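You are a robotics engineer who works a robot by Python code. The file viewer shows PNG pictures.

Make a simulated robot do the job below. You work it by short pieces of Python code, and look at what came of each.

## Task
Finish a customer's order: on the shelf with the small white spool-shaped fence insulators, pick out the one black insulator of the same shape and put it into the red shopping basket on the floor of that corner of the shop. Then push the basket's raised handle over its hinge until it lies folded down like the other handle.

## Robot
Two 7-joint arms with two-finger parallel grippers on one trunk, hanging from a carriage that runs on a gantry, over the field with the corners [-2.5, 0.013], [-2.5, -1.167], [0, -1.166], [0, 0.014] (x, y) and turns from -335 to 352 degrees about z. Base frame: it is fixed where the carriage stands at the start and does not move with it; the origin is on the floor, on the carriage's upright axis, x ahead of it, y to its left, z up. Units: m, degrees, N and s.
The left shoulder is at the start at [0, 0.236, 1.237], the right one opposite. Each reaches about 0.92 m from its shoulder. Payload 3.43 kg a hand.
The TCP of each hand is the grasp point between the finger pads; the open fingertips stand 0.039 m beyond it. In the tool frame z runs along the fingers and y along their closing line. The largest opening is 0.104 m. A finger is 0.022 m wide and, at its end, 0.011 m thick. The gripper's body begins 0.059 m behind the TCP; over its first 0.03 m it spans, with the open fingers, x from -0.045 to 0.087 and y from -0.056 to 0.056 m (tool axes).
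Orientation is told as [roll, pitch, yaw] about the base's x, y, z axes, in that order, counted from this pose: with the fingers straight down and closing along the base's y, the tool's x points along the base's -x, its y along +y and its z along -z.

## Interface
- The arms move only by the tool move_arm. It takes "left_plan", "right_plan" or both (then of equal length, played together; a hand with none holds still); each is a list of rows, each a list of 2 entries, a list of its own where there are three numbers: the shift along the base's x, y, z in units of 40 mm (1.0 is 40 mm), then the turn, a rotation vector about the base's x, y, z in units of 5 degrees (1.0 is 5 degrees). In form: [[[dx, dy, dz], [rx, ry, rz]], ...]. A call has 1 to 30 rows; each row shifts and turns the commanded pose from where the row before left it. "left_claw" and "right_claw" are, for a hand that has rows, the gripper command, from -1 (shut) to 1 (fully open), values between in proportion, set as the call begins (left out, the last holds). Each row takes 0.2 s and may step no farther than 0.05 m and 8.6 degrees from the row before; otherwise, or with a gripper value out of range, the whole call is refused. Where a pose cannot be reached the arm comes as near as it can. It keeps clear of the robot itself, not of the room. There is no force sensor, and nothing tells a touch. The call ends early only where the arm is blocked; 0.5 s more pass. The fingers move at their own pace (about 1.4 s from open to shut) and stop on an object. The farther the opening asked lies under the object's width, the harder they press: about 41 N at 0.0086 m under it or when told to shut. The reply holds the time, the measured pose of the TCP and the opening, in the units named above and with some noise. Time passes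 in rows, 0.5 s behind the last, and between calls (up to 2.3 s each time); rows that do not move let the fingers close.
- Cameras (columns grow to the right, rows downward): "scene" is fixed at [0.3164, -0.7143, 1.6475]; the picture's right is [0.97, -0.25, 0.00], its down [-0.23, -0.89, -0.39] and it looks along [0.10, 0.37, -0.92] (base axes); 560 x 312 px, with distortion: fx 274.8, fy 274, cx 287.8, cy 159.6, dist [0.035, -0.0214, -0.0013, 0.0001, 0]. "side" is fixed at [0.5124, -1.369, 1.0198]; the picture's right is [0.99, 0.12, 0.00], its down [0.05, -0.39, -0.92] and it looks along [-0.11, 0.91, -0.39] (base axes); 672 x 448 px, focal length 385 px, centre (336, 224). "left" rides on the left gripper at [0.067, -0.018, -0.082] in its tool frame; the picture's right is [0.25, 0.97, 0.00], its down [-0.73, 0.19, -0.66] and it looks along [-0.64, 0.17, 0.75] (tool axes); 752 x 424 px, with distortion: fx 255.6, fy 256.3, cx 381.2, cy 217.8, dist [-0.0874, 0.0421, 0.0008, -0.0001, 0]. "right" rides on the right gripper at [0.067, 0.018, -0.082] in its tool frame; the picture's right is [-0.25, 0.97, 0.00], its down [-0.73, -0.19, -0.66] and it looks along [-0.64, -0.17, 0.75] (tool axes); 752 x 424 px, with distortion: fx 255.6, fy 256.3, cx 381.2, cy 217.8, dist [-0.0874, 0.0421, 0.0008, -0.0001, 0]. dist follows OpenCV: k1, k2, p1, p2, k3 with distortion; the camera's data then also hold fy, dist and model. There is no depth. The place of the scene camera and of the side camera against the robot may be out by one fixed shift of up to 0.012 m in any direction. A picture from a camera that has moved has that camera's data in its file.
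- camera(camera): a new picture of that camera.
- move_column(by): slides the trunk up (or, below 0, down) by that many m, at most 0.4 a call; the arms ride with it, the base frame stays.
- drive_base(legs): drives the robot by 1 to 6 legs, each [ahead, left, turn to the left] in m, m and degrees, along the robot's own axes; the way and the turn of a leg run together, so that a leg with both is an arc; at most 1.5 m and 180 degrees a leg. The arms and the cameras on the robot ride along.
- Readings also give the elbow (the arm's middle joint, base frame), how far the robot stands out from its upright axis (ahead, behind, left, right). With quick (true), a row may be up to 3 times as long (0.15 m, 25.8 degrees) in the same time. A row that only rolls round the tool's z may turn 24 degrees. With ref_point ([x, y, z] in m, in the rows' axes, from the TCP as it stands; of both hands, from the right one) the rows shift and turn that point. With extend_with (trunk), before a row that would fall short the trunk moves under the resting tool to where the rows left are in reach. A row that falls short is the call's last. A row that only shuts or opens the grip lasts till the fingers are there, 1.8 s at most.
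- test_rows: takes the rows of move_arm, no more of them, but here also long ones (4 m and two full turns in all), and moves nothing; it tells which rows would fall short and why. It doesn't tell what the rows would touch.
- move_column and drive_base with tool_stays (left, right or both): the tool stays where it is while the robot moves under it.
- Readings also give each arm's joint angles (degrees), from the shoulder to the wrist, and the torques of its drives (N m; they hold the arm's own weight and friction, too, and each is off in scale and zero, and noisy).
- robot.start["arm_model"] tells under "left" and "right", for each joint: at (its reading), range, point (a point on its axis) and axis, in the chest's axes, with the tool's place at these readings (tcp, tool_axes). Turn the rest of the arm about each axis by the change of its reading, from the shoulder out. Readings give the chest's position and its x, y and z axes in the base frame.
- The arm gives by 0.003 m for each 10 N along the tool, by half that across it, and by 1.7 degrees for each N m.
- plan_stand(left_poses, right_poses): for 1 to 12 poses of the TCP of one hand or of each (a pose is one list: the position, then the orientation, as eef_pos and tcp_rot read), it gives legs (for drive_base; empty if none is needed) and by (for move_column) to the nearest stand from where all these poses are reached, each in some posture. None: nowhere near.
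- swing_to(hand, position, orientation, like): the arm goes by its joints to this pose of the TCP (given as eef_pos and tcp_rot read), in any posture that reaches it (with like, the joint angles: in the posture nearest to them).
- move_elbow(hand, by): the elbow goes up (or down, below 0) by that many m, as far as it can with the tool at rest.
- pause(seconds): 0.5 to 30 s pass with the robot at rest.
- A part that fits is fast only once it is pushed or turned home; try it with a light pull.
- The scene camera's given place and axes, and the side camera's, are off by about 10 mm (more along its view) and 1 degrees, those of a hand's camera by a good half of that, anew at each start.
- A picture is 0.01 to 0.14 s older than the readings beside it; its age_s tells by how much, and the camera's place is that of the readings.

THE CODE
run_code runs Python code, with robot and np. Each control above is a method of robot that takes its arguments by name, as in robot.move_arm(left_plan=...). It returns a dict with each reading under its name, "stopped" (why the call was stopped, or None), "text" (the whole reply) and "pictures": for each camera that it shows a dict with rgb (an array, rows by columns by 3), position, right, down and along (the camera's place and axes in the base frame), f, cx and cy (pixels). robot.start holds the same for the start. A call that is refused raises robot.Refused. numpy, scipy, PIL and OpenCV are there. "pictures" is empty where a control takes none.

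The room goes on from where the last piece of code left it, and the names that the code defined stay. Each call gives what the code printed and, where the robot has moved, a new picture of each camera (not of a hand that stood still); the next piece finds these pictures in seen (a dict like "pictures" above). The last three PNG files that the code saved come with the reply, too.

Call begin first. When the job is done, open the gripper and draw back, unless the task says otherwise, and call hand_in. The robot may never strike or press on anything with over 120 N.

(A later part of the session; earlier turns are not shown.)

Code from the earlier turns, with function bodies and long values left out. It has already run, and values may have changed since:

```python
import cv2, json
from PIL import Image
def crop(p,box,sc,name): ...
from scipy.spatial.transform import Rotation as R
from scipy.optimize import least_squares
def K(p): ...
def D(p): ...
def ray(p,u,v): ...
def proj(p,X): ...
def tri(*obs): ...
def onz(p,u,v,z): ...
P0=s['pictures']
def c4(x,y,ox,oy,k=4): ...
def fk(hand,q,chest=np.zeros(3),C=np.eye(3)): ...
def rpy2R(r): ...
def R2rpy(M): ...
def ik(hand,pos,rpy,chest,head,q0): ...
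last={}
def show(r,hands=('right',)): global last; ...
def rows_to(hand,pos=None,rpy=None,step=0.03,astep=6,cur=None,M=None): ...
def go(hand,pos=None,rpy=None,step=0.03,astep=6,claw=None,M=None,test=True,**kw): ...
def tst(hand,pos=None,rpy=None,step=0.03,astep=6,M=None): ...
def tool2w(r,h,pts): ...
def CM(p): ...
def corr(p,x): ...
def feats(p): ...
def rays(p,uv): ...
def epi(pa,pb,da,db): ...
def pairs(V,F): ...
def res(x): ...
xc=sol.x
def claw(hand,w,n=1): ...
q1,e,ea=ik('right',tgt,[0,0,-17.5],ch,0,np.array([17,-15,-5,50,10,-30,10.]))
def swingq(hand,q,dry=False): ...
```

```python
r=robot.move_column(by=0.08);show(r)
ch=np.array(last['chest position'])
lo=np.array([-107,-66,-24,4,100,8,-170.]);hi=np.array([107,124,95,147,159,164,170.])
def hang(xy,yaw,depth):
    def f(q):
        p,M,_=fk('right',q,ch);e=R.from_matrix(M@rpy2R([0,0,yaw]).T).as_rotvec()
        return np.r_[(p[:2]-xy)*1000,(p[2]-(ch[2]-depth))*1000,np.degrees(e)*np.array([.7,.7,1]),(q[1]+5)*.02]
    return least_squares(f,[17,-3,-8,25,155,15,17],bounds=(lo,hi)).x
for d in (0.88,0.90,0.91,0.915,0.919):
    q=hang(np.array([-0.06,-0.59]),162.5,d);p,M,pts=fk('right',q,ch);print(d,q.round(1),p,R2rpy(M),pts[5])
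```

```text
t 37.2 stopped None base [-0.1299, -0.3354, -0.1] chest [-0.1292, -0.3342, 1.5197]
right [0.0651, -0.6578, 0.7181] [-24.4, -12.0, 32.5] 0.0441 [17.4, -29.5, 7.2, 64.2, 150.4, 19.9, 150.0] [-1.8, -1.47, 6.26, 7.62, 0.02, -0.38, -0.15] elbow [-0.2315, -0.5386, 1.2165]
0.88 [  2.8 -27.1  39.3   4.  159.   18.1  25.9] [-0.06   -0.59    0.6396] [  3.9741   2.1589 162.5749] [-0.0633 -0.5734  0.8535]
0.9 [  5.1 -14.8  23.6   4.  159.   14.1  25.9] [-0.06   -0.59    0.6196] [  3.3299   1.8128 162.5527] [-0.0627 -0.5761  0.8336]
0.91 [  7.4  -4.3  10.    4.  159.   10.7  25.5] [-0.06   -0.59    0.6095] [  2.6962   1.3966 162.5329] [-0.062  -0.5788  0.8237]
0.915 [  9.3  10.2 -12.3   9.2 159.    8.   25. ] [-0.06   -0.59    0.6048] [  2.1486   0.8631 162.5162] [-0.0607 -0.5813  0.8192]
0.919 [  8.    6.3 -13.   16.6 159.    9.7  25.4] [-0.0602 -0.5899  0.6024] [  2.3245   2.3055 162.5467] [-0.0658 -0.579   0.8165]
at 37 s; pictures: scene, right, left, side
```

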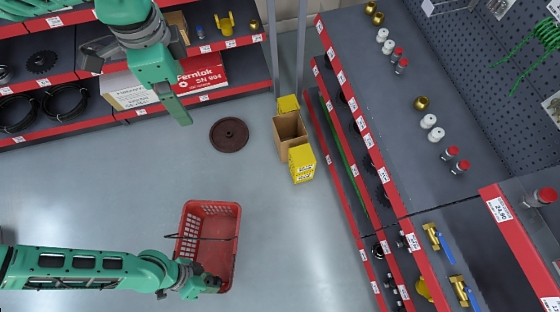

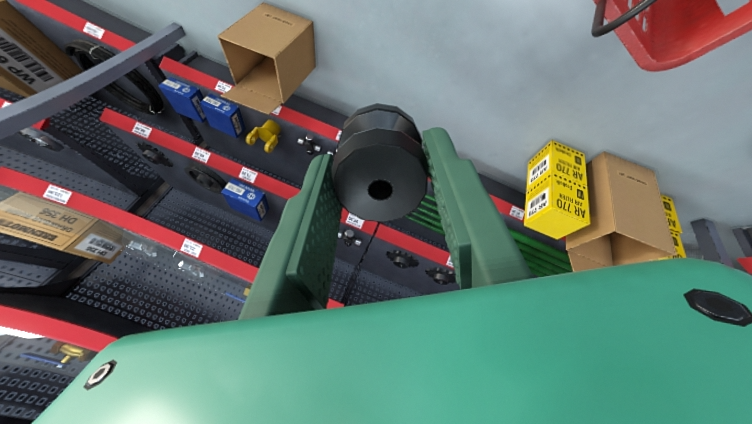

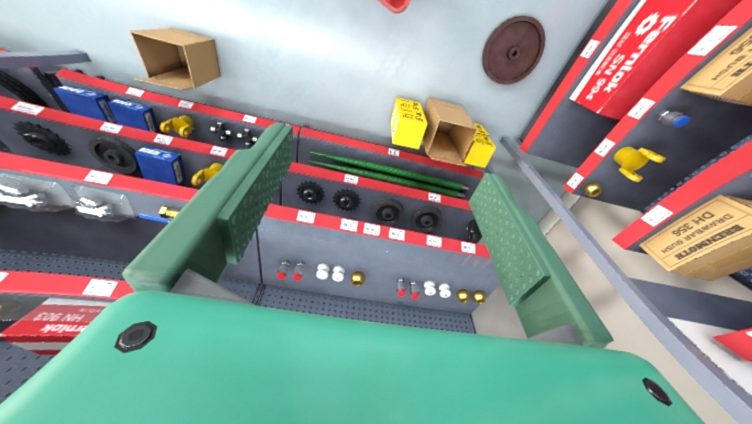

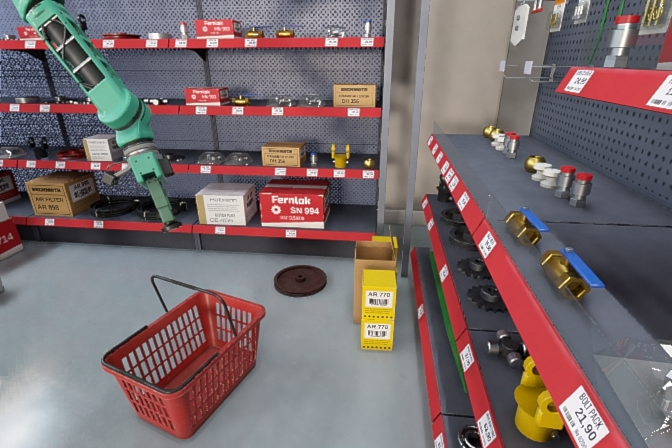

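```python
tst('right',[0.14,-0.63,0.76],[0,0,100])
r=go('right',[0.14,-0.63,0.76],[0,0,100])
tst('right',[0.16,-0.60,0.76],[0,0,162.5])
r=go('right',[0.16,-0.60,0.76],[0,0,162.5])
B={}
B['b1']=robot.camera(camera='right')['pictures']['right']
```

```text
right hand would fall short: row 5, 7, 10 (row 5: joint 4, 5 at its end (1 is at the shoulder); short by 0.006 m and 6.0 degrees; another posture of the arm reaches the last pose; with extend_with the robot looks for a place from which the rows are in reach)
t 39.6 stopped None base [-0.1299, -0.3354, -0.1] chest [-0.1291, -0.3357, 1.5433]
right [0.0894, -0.6469, 0.732] [-19.5, -4.2, 52.8] 0.0441 [16.6, -29.9, 21.3, 50.9, 165.0, 26.5, 111.9] [-1.16, 0.33, 7.82, 7.27, 0.17, -0.51, 0.03] elbow [-0.1943, -0.5513, 1.2394]
right hand would fall short: row 2, 4, 6, 9, 13 (row 2: joint 4, 5 at its end (1 is at the shoulder); short by 0.002 m and 3.0 degrees; another posture of the arm reaches the last pose; with extend_with the robot looks for a place from which the rows are in reach)
t 40.2 stopped None base [-0.1299, -0.3354, -0.1] chest [-0.129, -0.3358, 1.5433]
right [0.0951, -0.6414, 0.7334] [-18.9, -1.6, 60.8] 0.0441 [14.9, -29.7, 22.3, 50.4, 165.0, 28.4, 104.0] [-0.77, 0.88, 8.0, 7.95, 0.11, -0.39, -0.17] elbow [-0.1932, -0.5546, 1.2375]
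at 40 s; pictures: scene, right, side
```

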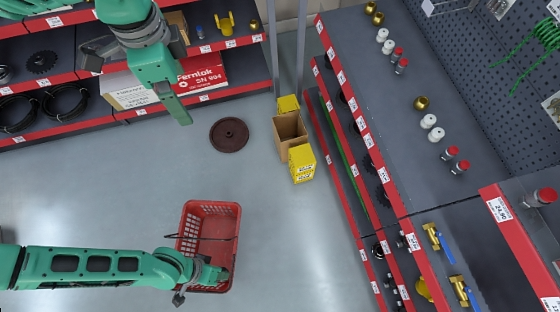

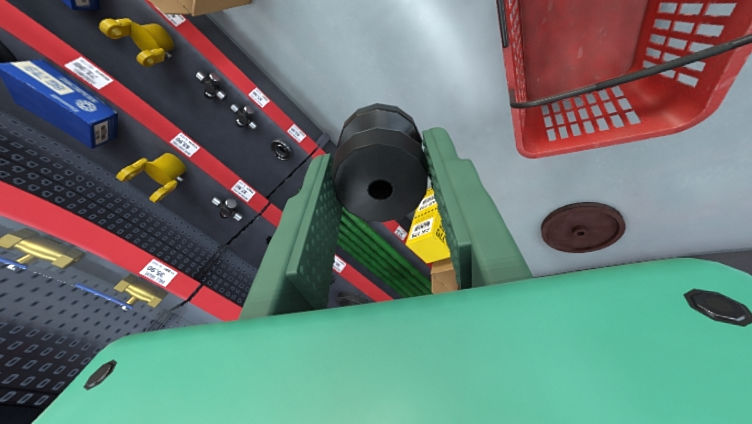

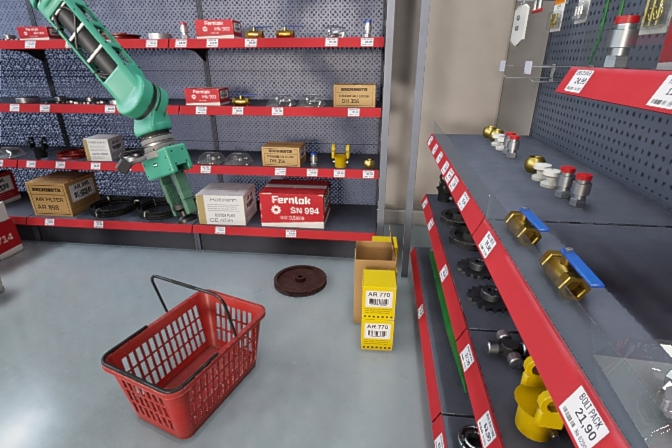

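```python
def chestC(r=None):
    r=r or last
    return np.array(r['chest position']),R.from_euler('z',r['robot x, y, heading'][2],degrees=True).as_matrix()
def rows_q(hand,q,step=0.025,astep=6):
    ch,C=chestC();q0=np.array(last[hand+'_joint angles']);q=np.array(q,float)
    for n in range(2,31):
        T=[fk(hand,q0+(q-q0)*t,ch,C)[:2] for t in np.linspace(0,1,n+1)]
        dp=[T[i+1][0]-T[i][0] for i in range(n)];rv=[np.degrees(R.from_matrix(T[i+1][1]@T[i][1].T).as_rotvec()) for i in range(n)]
        if max(map(np.linalg.norm,dp))<=step and max(map(np.linalg.norm,rv))<=astep: break
    print('target',T[-1][0],R2rpy(T[-1][1]),'n',n,'zmin',min(t[0][2] for t in T))
    return [[(a/.04).tolist(),(b/5).tolist()] for a,b in zip(dp,rv)]
def run(hand,rows,**kw):
    t=robot.test_rows(**{hand+'_plan':rows})['text']
    if 'every row is in reach' not in t: print('NOT MOVED:',t);return None
    r=robot.move_arm(**{hand+'_plan':rows},**kw);show(r,(hand,));return r
def goq(hand,q,**kw): return run(hand,rows_q(hand,q,**kw))
def go(hand,pos=None,rpy=None,step=0.03,astep=6,M=None,**kw): return run(hand,rows_to(hand,pos,rpy,step,astep,M=M),**kw)
ch,C=chestC()
q,e,ea=ik('right',np.array([0.16,-0.62,0.80]),[0,0,162.5],ch,0,np.array([10,-25,20,65,155,70,0.]));print(q,e,ea)
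q[4]=min(q[4],156)
r=goq('right',q)
B['b2']=robot.camera(camera='right')['pictures']['right']
```

```text
[  9.4886 -20.089   19.9761  61.1508 160.0894  71.8111 -11.8912] 7.106856861228635e-08 2.39285144478199e-05
target [ 0.1575 -0.6337  0.8004] [  3.5513   0.4375 164.394 ] n 19 zmin 0.7337675533369103
t 44.5 stopped None base [-0.1299, -0.3354, -0.1] chest [-0.129, -0.3358, 1.5433]
right [0.1584, -0.6314, 0.801] [3.6, -0.3, 164.6] 0.0441 [9.6, -26.3, 37.1, 47.2, 156.9, 68.9, -10.7] [-1.69, 7.63, 11.68, 9.2, 0.08, -0.2, -0.01] elbow [-0.1307, -0.5708, 1.2459]
at 44 s; pictures: scene, right, side
```

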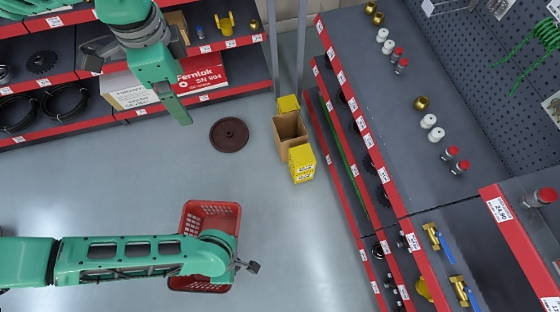

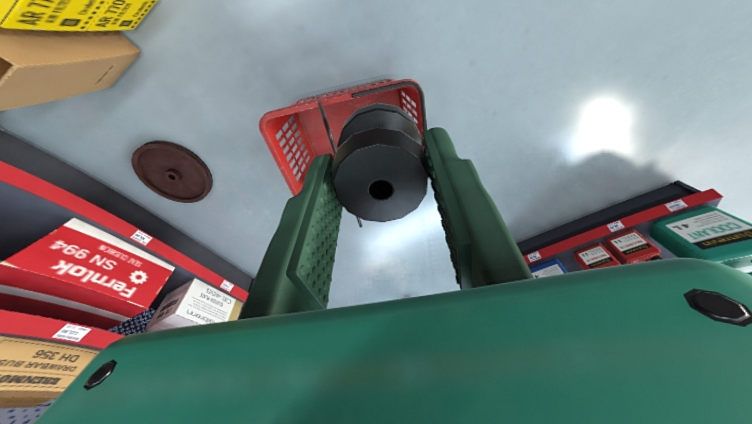

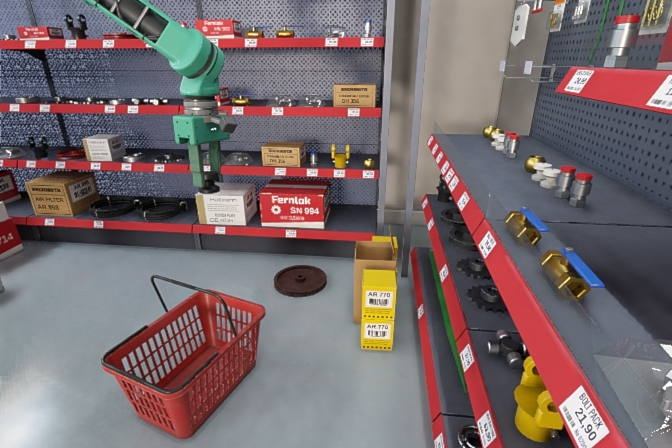

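```python
ch,C=chestC()
lo=np.array([-107,-66,-22,8,100,8,-170.]);hi=np.array([107,124,95,147,157,164,170.])
q=hang(np.array([-0.06,-0.595]),162.5,0.905);print(q)
r=goq('right',q,step=0.02)
B['b3']=robot.camera(camera='right')['pictures']['right']
```

```text
[  6.5293 -12.1127  17.156    8.     157.      14.3094  26.3202]
target [-0.0605 -0.5951  0.6382] [  3.7578   2.0936 162.4687] n 16 zmin 0.6381552778981721
t 48.2 stopped None base [-0.1299, -0.3354, -0.1] chest [-0.1271, -0.3355, 1.5375]
right [-0.059, -0.5931, 0.6365] [3.8, 2.1, 163.0] 0.0441 [5.0, -15.8, 6.2, 30.7, 162.0, 23.5, 17.7] [-0.99, -1.22, 3.95, 3.07, 0.15, -0.03, -0.01] elbow [-0.1624, -0.5708, 1.2171]
at 48 s; pictures: scene, right, side
```

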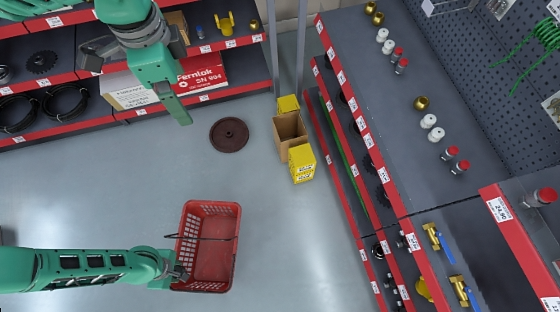

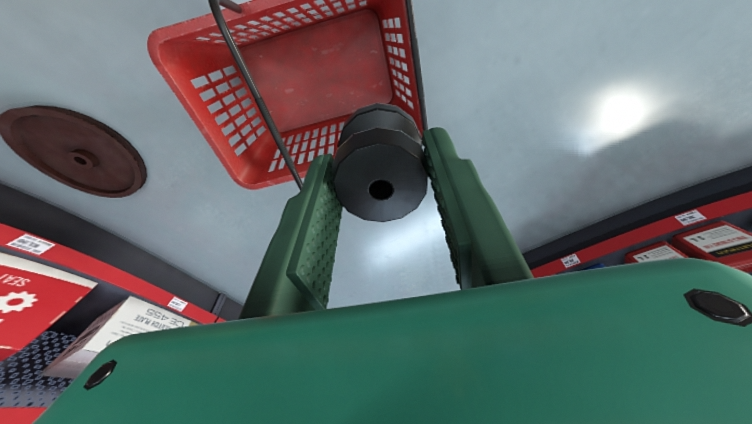

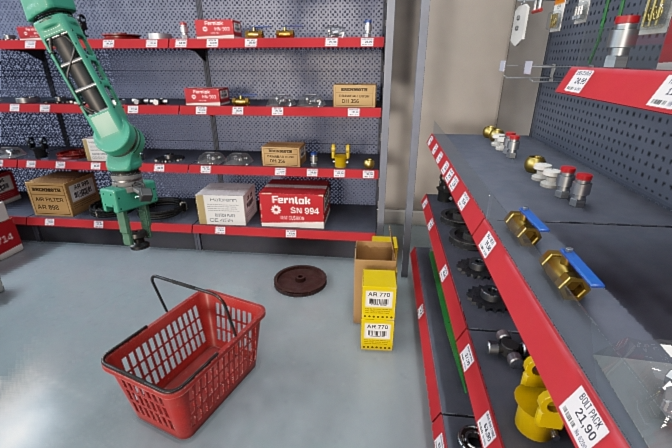

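```python
def basket(par):
    cx,cy,a,L,W,H,sh,hl,ang=par
    u=np.array([np.cos(np.radians(a)),np.sin(np.radians(a)),0]);v=np.array([u[1],-u[0],0]);c=np.array([cx,cy,0]);z=np.array([0,0,1.])
    rc=0.035;pts=[]
    for k,(su,sv) in enumerate([(1,1),(-1,1),(-1,-1),(1,-1)]):
        for t in np.linspace(0,np.pi/2,8)+k*np.pi/2:
            pts.append(c+u*(su*(L/2-rc)+rc*np.cos(t))+v*(sv*(W/2-rc)+rc*np.sin(t))+z*H)
    pts.append(pts[0])
    h=c+u*sh+z*(H+.005);d=u*np.cos(np.radians(ang))+z*np.sin(np.radians(ang));w=W/2-.008
    hd=[h+v*w,h+v*w+d*hl,h-v*w+d*hl,h-v*w]
    return np.array(pts),np.array(hd)
def dens(P,n=12): return np.concatenate([np.linspace(a,b,n) for a,b in zip(P[:-1],P[1:])])
def overlay(p,lines,box,k,name):
    im=np.array(Image.fromarray(p['rgb']).crop(box).resize(((box[2]-box[0])*k,(box[3]-box[1])*k),Image.BICUBIC))
    for L in lines:
        uv=(proj(p,dens(L))+.5-box[:2])*k-.5
        for a in uv:
            if abs(a).max()<5000: cv2.circle(im,(int(round(a[0])),int(round(a[1]))),1,(255,255,0),-1)
    Image.fromarray(im).save(name)
par=[-0.036,-0.48,72.2,0.45,0.30,0.256,0.04,0.162,102]
overlay(corr(B['b3'],xc),basket(par),np.array([130,0,450,220]),4,'a.png')
overlay(corr(B['b1'],xc),basket(par),np.array([470,0,752,180]),4,'b.png')
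overlay(corr(B['b2'],xc),basket(par),np.array([240,60,450,240]),5,'c.png')
```

```text
at 48 s; pictures: a.png, b.png, c.png
```

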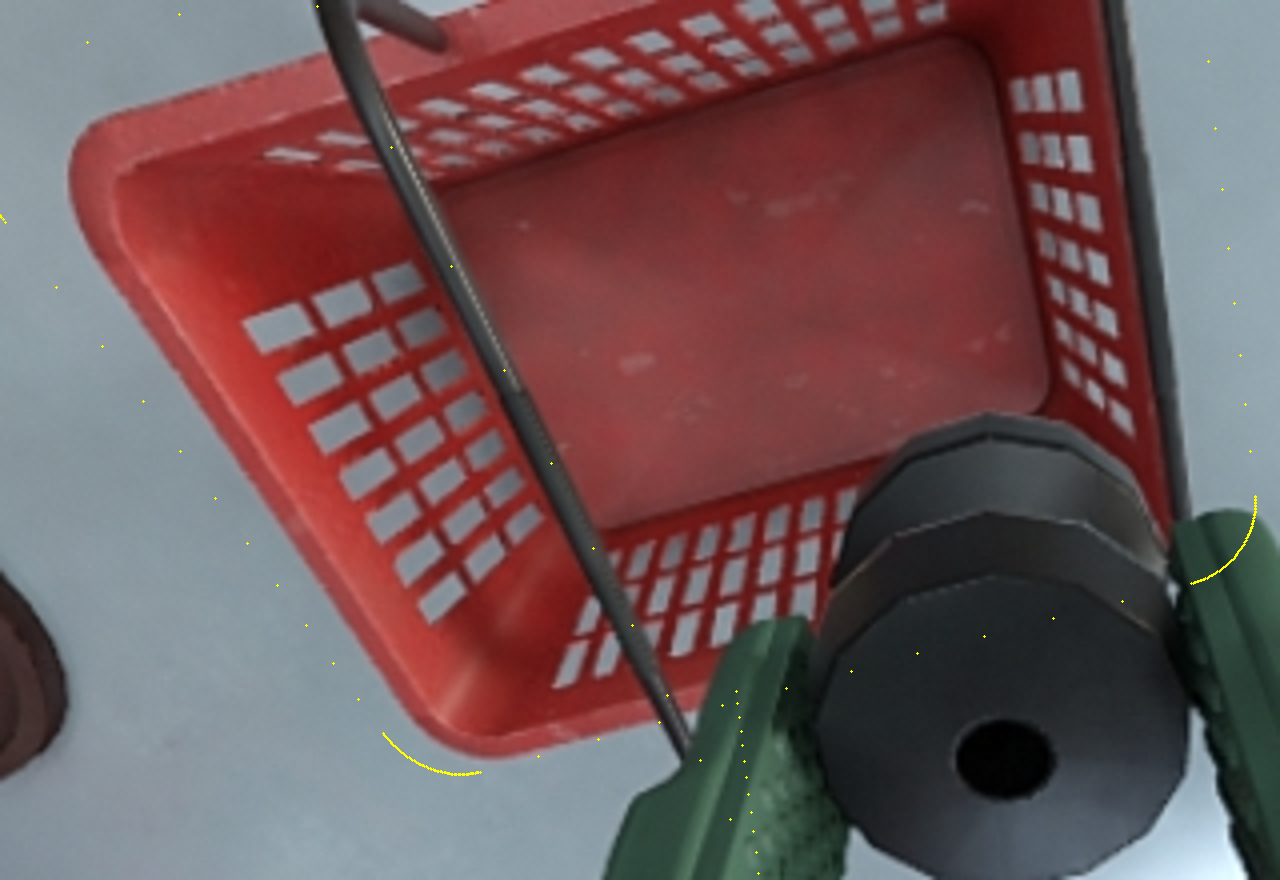

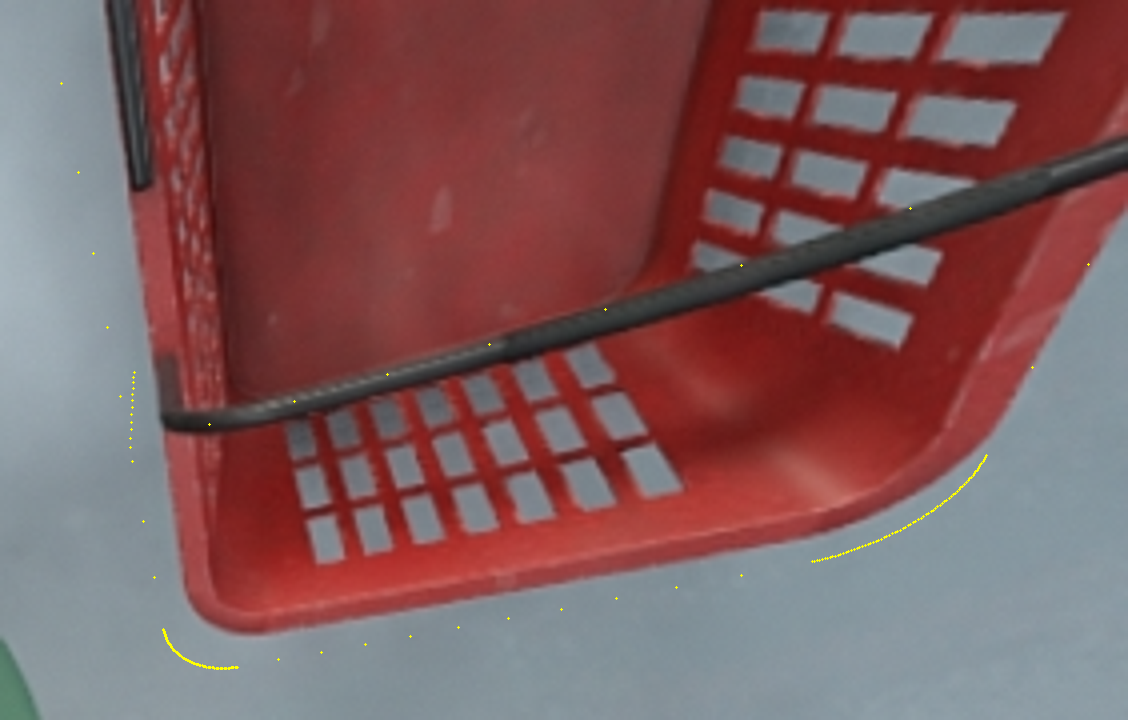

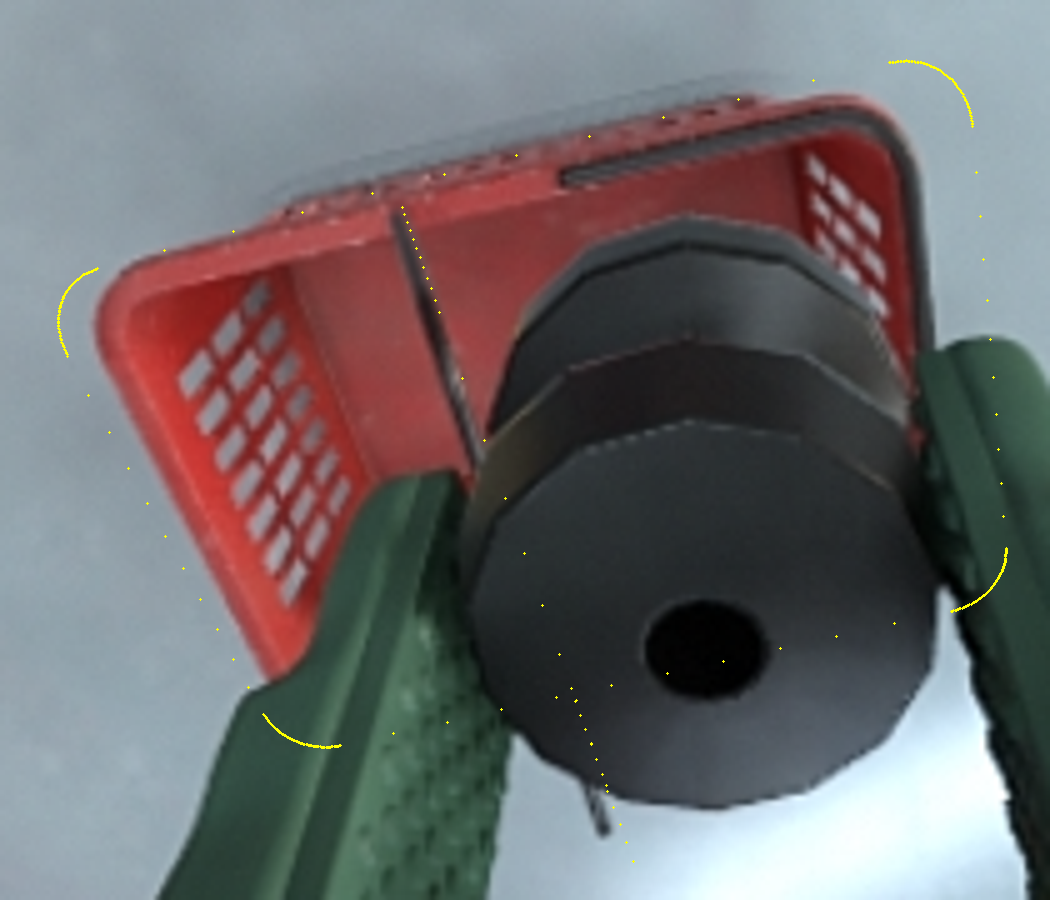

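```python
Bc={k:corr(v,xc) for k,v in B.items()}
org={'b3':(130,0,4),'b1':(470,0,4),'b2':(240,60,5)}
def cv_(k,pts): return np.array([c4(x,y,*org[k]) for x,y in pts])
rim={'b3':[(70,185),(85,135),(250,75),(487,2),(160,345),(270,520),(400,710),(480,757),(600,735),(1125,0),(1160,270),(1188,490)],
'b1':[(108,20),(135,220),(170,490),(188,600),(245,633),(500,597),(800,540),(920,490),(1000,415),(1125,225)],
'b2':[(95,325),(135,262),(180,500),(262,675),(850,95),(900,120),(930,250),(937,340)]}
bar={'b3':[(400,160),(515,400),(600,570),(680,745)],'b1':[(300,403),(400,375),(600,322),(850,243),(1100,160)],'b2':[(470,440),(595,800)]}
hin={'b3':[(440,42)],'b1':[(167,358)],'b2':[(398,212)]}
print('hinge',tri(*[(Bc[k],*cv_(k,v)[0]) for k,v in hin.items()]))
print('other hinge',tri((Bc['b1'],*cv_('b1',[(141,188)])[0]),(Bc['b2'],*cv_('b2',[(562,179)])[0])))
def segd(uv,pts):
    a=uv[:-1];d=uv[1:]-a;out=[]
    for p in pts:
        t=np.clip(((p-a)*d).sum(1)/((d*d).sum(1)+1e-12),0,1);e=p-a-t[:,None]*d;n=np.linalg.norm(e,axis=1);i=n.argmin()
        out.append(n[i]*np.sign(d[i,0]*e[i,1]-d[i,1]*e[i,0]))
    return np.array(out)
def rb(x):
    r_,h_=basket(x);o=[]
    for k in Bc:
        o.append(segd(proj(Bc[k],dens(r_,20)),cv_(k,rim[k])))
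        o.append(segd(proj(Bc[k],dens(h_[1:3],30)),cv_(k,bar[k])))
        o.append(proj(Bc[k],h_[0])[0]-cv_(k,hin[k])[0])
    return np.concatenate(o)
so=least_squares(rb,par,x_scale=[.01,.01,1,.01,.01,.01,.01,.01,2],loss='soft_l1');par=so.x;print(par,np.abs(so.fun).mean(),np.abs(so.fun).max())
print(basket(par)[1])
# floor of the basket: marks
print('floor mark',tri((Bc['b3'],*cv_('b3',[(637,362)])[0]),(Bc['b1'],*cv_('b1',[(532,128)])[0])))
overlay(Bc['b3'],basket(par),np.array([130,0,450,220]),4,'a.png')
overlay(P0['side'],basket(par),np.array([70,250,300,448]),4,'b.png')
```

```text
hinge (array([ 0.1028, -0.4688,  0.219 ]), [0.0008, 0.0017, 0.002])
other hinge (array([ 0.076 , -0.5486,  0.2303]), [0.0015, 0.0015])
[ -0.0495  -0.4613  70.8288   0.4323   0.3048   0.22     0.0418   0.1836
 102.413 ] 0.8693420756709881 2.589467223675662
[[ 0.1006 -0.4692  0.225 ]
 [ 0.0876 -0.5065  0.4043]
 [-0.1851 -0.4117  0.4043]
 [-0.1722 -0.3744  0.225 ]]
floor mark (array([-0.0176, -0.5274,  0.4208]), [0.0098, 0.0098])
at 48 s; pictures: a.png, b.png
```

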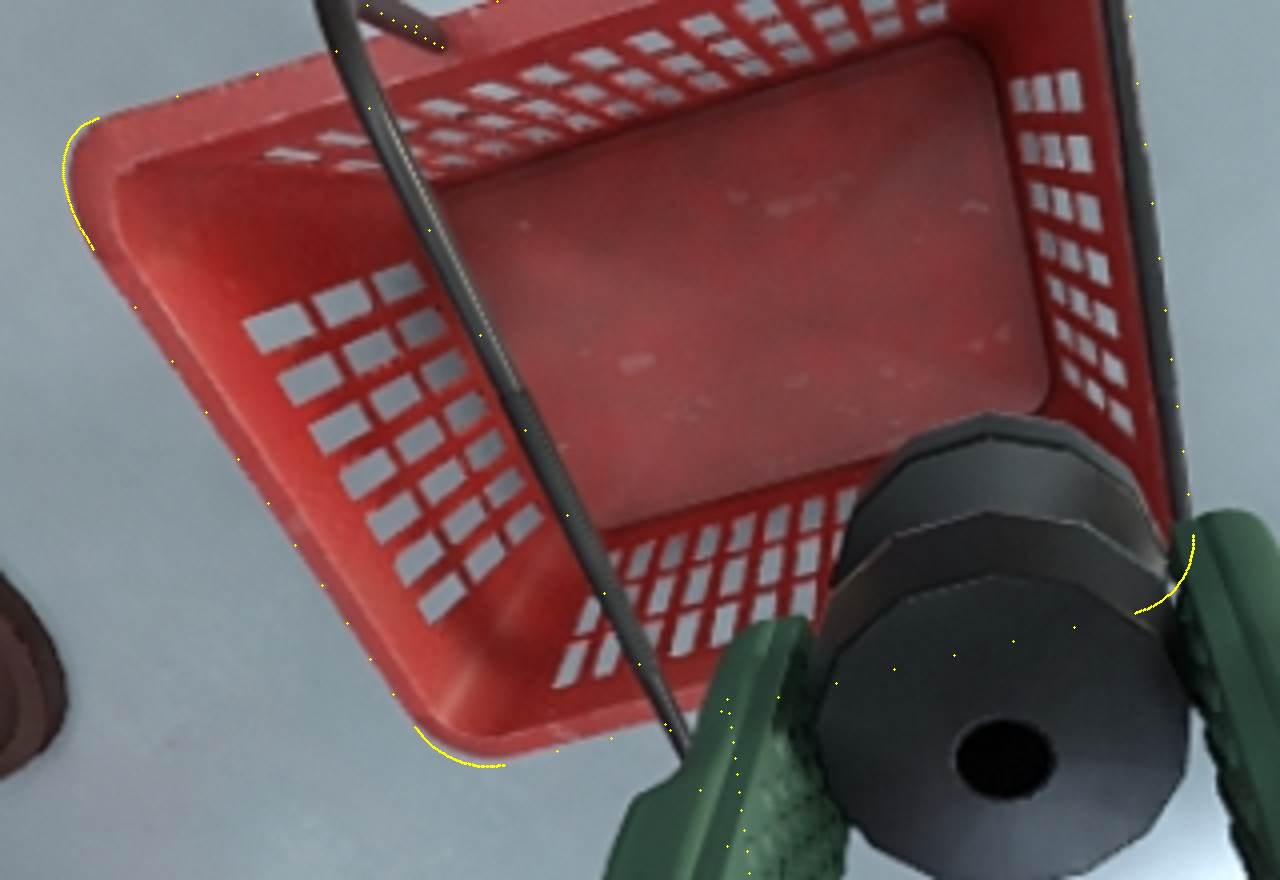

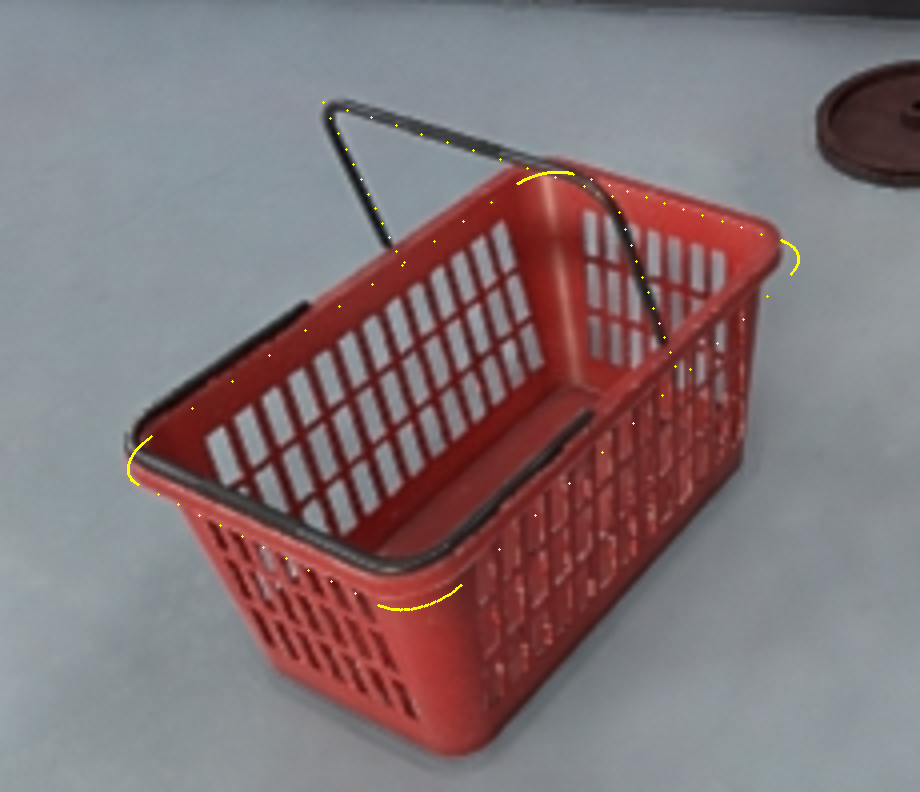

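```python
u=np.array([np.cos(np.radians(par[2])),np.sin(np.radians(par[2])),0]);v=np.array([u[1],-u[0],0]);bc=np.array([par[0],par[1],0])
def sv(p): p=np.array(p)-bc;return np.array([p@u,p@v,p[2]])
def W(s_,v_,z): return bc+u*s_+v*v_+np.array([0,0,z])
r=robot.drive_base(legs=[[-0.04,0.035,0]]);show(r)
r=robot.move_column(by=-0.22);show(r);print(sv(r['right_eef_pos']),r['trunk travel left (down, up)'])
ch,C=chestC();print([sv(p) for p in fk('right',r['right_joint angles'],ch,C)[2]])
B['b4']=robot.camera(camera='right')['pictures']['right']
overlay(corr(B['b4'],xc),basket(par),np.array([0,0,752,424]),2,'a.png')
```

```text
t 49.6 stopped None base [-0.1674, -0.3012, 0.2] chest [-0.1684, -0.3003, 1.5373]
right [-0.0982, -0.5577, 0.6361] [3.8, 2.0, 162.8] 0.0441 [5.3, -16.0, 6.4, 30.8, 162.1, 23.6, 17.4] [-1.27, -0.76, 4.29, 2.46, 0.02, -0.03, -0.02] elbow [-0.2003, -0.5323, 1.2165]
t 52.7 stopped None base [-0.1676, -0.3011, 0.2] chest [-0.1687, -0.2989, 1.3187]
right [-0.0981, -0.5565, 0.4174] [3.8, 2.0, 162.8] 0.0441 [5.2, -14.5, 4.6, 30.5, 162.0, 23.1, 17.9] [-1.2, -0.66, 3.27, 2.43, 0.06, 0.01, -0.02] elbow [-0.1984, -0.5337, 0.9983]
[-0.1059 -0.0146  0.4174] [-0.33, 0.31]
[array([-0.1083, -0.0877,  1.4215]), array([-0.1083, -0.0877,  1.3187]), array([-0.1182, -0.1269,  1.1622]), array([-0.1159, -0.1181,  0.9964]), array([-0.1142, -0.111 ,  0.8704]), array([-0.0921, -0.0236,  0.6307]), array([-0.0967, -0.0211,  0.5609])]
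at 53 s; pictures: scene, right, left, side, a.png
```

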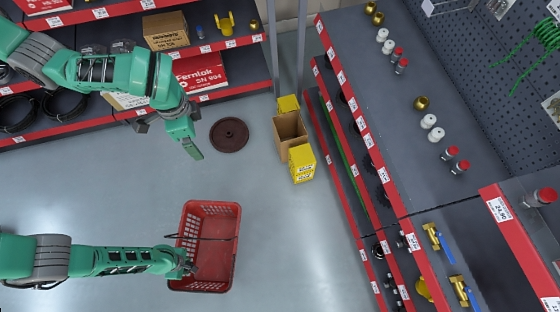

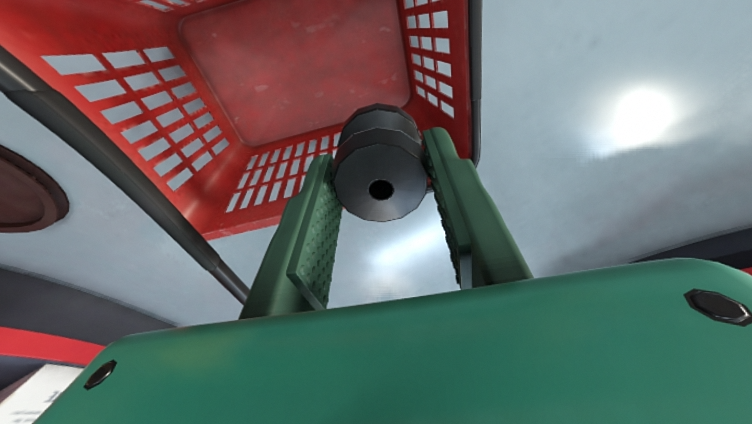

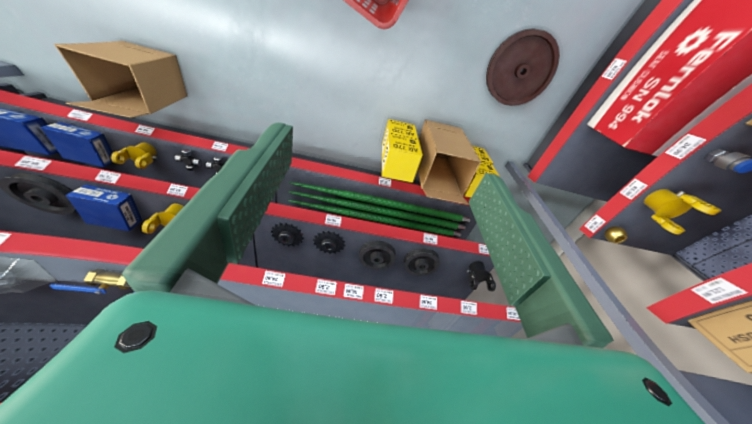

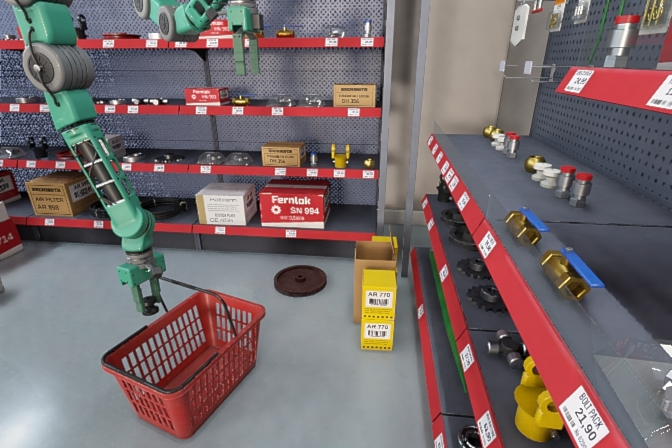

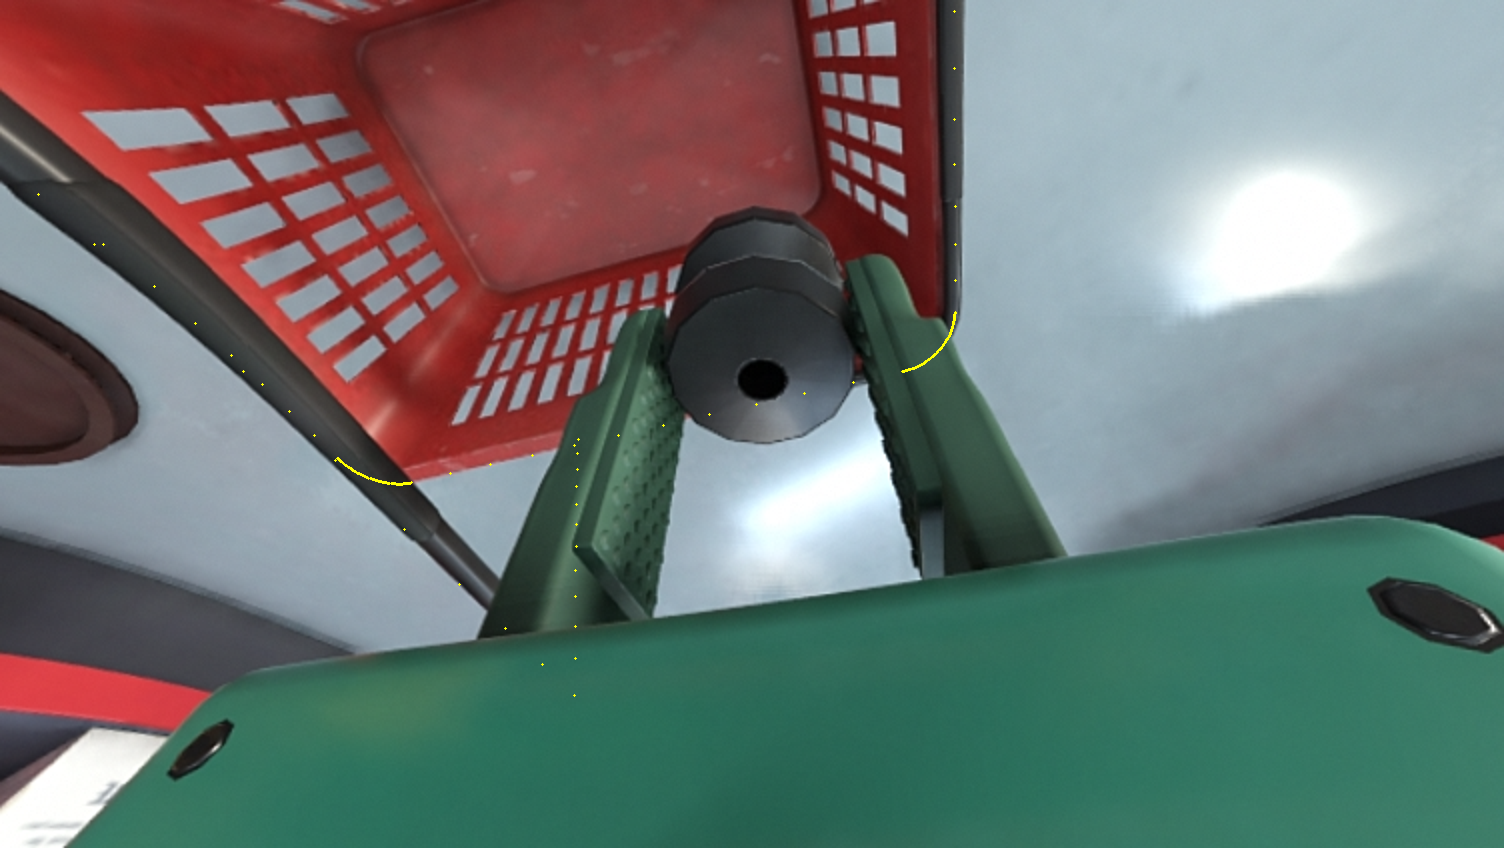

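```python
r=robot.move_column(by=-0.19);show(r);print(sv(r['right_eef_pos']),r['trunk travel left (down, up)'])
B['b5']=robot.camera(camera='right')['pictures']['right']
crop(robot.camera(camera='side')['pictures']['side'],(70,200,300,448),4,'a.png')
crop(robot.camera(camera='scene')['pictures']['scene'],(110,180,270,312),6,'b.png')
```

```text
t 55.6 stopped None base [-0.1676, -0.3011, 0.2] chest [-0.1668, -0.2992, 1.1275]
right [-0.0959, -0.5572, 0.2278] [3.8, 2.1, 162.7] 0.0441 [5.3, -14.7, 4.4, 31.4, 162.0, 23.5, 17.5] [-0.81, -0.93, 2.88, 2.36, 0.14, -0.09, -0.1] elbow [-0.2012, -0.5337, 0.8053]
[-0.1058 -0.0123  0.2278] [-0.14, 0.5]
at 56 s; pictures: scene, right, left, side, a.png, b.png
```

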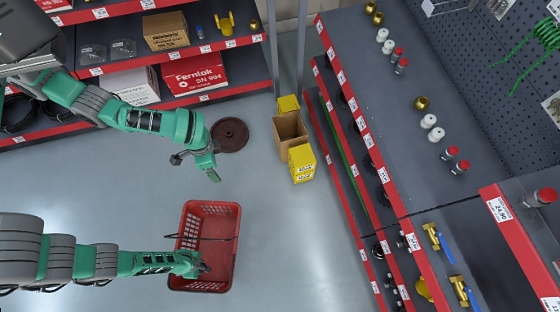

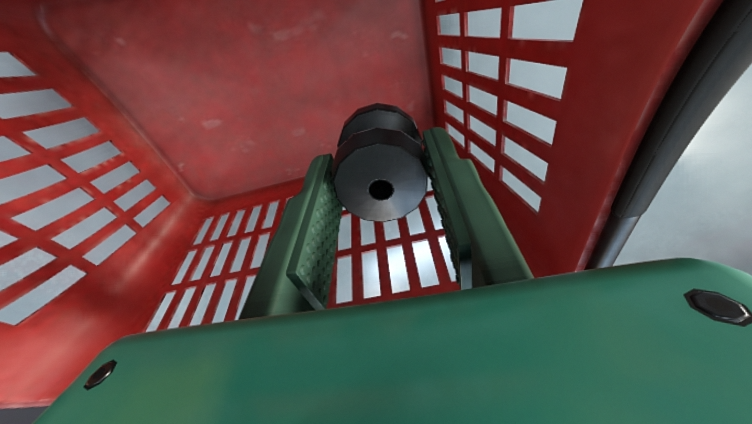

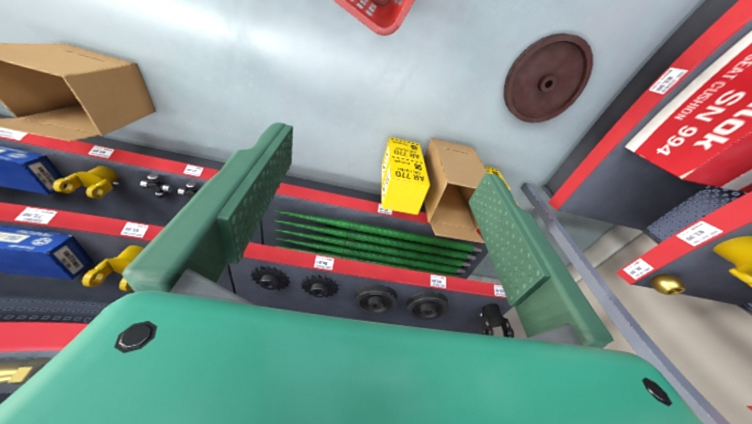

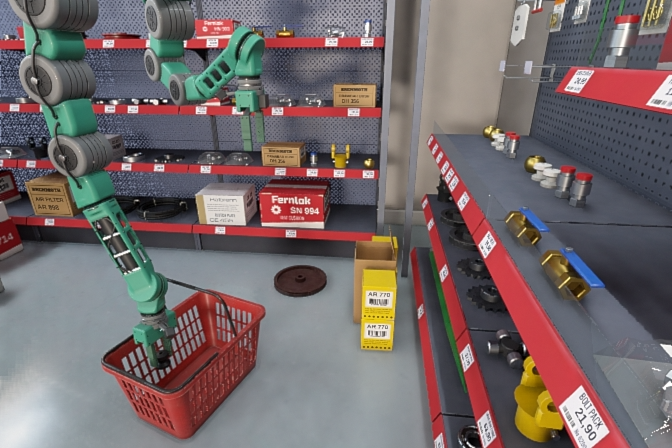

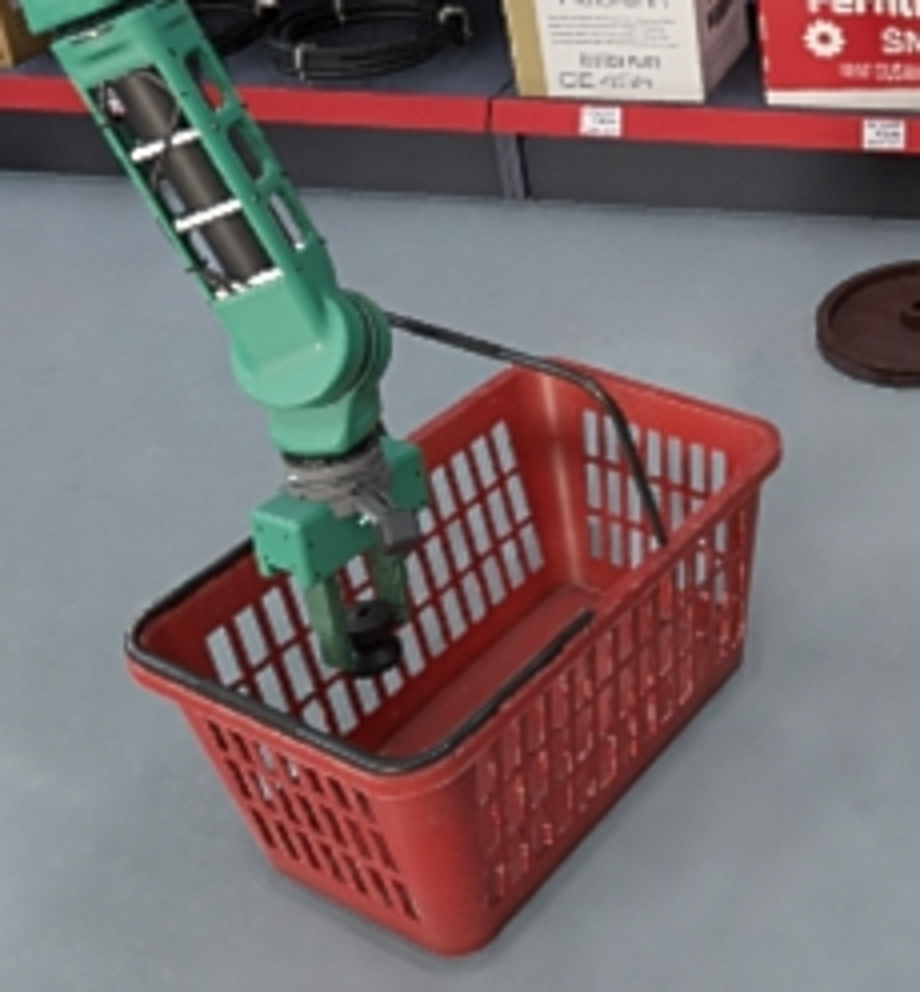

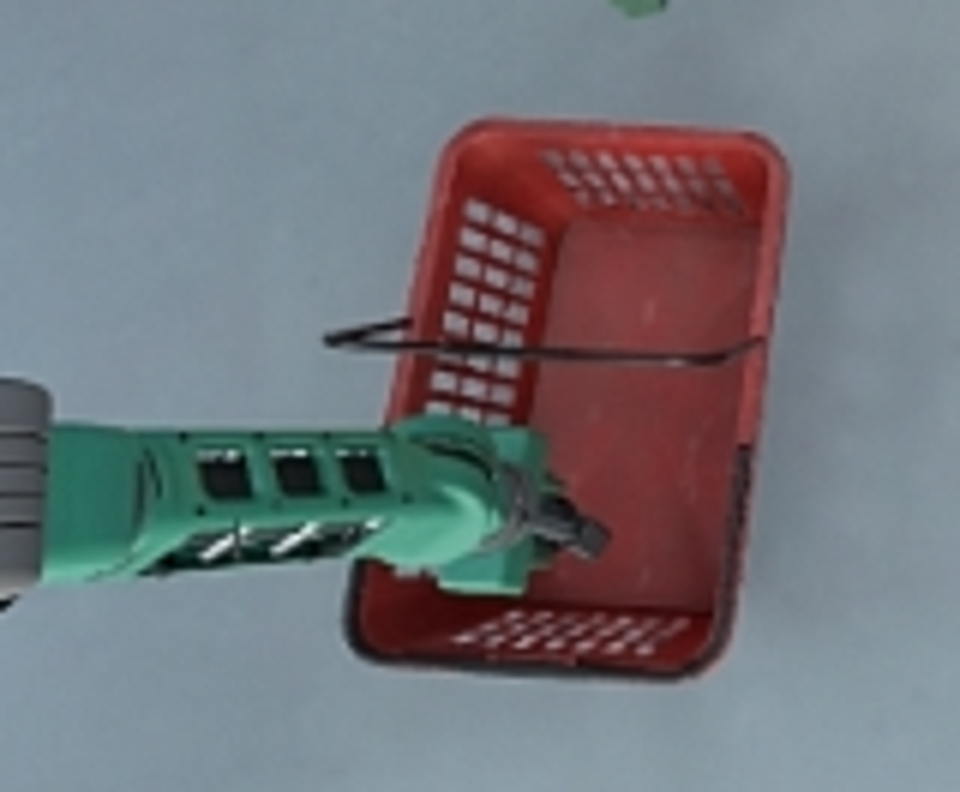

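```python
r=robot.move_column(by=-0.139);show(r);print(sv(r['right_eef_pos']),r['trunk travel left (down, up)'])
B['b6']=robot.camera(camera='right')['pictures']['right']
for n in (2,3,4,5,6,7,8):
    print(n,robot.test_rows(right_plan=[[[0,0,-0.125],[0,0,0]]]*n)['text'])
crop(robot.camera(camera='side')['pictures']['side'],(70,200,300,448),4,'a.png')
```

```text
t 57.8 stopped None base [-0.1676, -0.3011, 0.2] chest [-0.1685, -0.2998, 0.9887]
right [-0.0975, -0.558, 0.0884] [3.8, 2.1, 162.8] 0.0441 [5.5, -15.1, 4.4, 32.1, 162.2, 23.8, 17.0] [-1.17, -0.5, 3.58, 2.06, 0.04, -0.22, -0.06] elbow [-0.2008, -0.5309, 0.6669]
[-0.1071 -0.0136  0.0884] [-0.001, 0.639]
2 every row is in reach
3 every row is in reach
4 right hand would fall short: row 4 (row 4: the arm is stretched; short by 0.003 m and 0.0 degrees; no clear posture reaches the last pose from here; with extend_with the robot looks for a place from which the rows are in reach)
5 right hand would fall short: row 4, 5 (row 4: the arm is stretched; short by 0.003 m and 0.0 degrees; no clear posture reaches the last pose from here; with extend_with the robot looks for a place from which the rows are in reach)
6 right hand would fall short: row 4, 5, 6 (row 4: the arm is stretched; short by 0.003 m and 0.0 degrees; no clear posture reaches the last pose from here; with extend_with the robot looks for a place from which the rows are in reach)
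7 right hand would fall short: row 4, 5, 6, 7 (row 4: the arm is stretched; short by 0.003 m and 0.0 degrees; no clear posture reaches the last pose from here; with extend_with the robot looks for a place from which the rows are in reach)
8 right hand would fall short: row 4, 5, 6, 7, 8 (row 4: the arm is stretched; short by 0.003 m and 0.0 degrees; no clear posture reaches the last pose from here; with extend_with the robot looks for a place from which the rows are in reach)
at 58 s; pictures: scene, right, left, side, a.png
```

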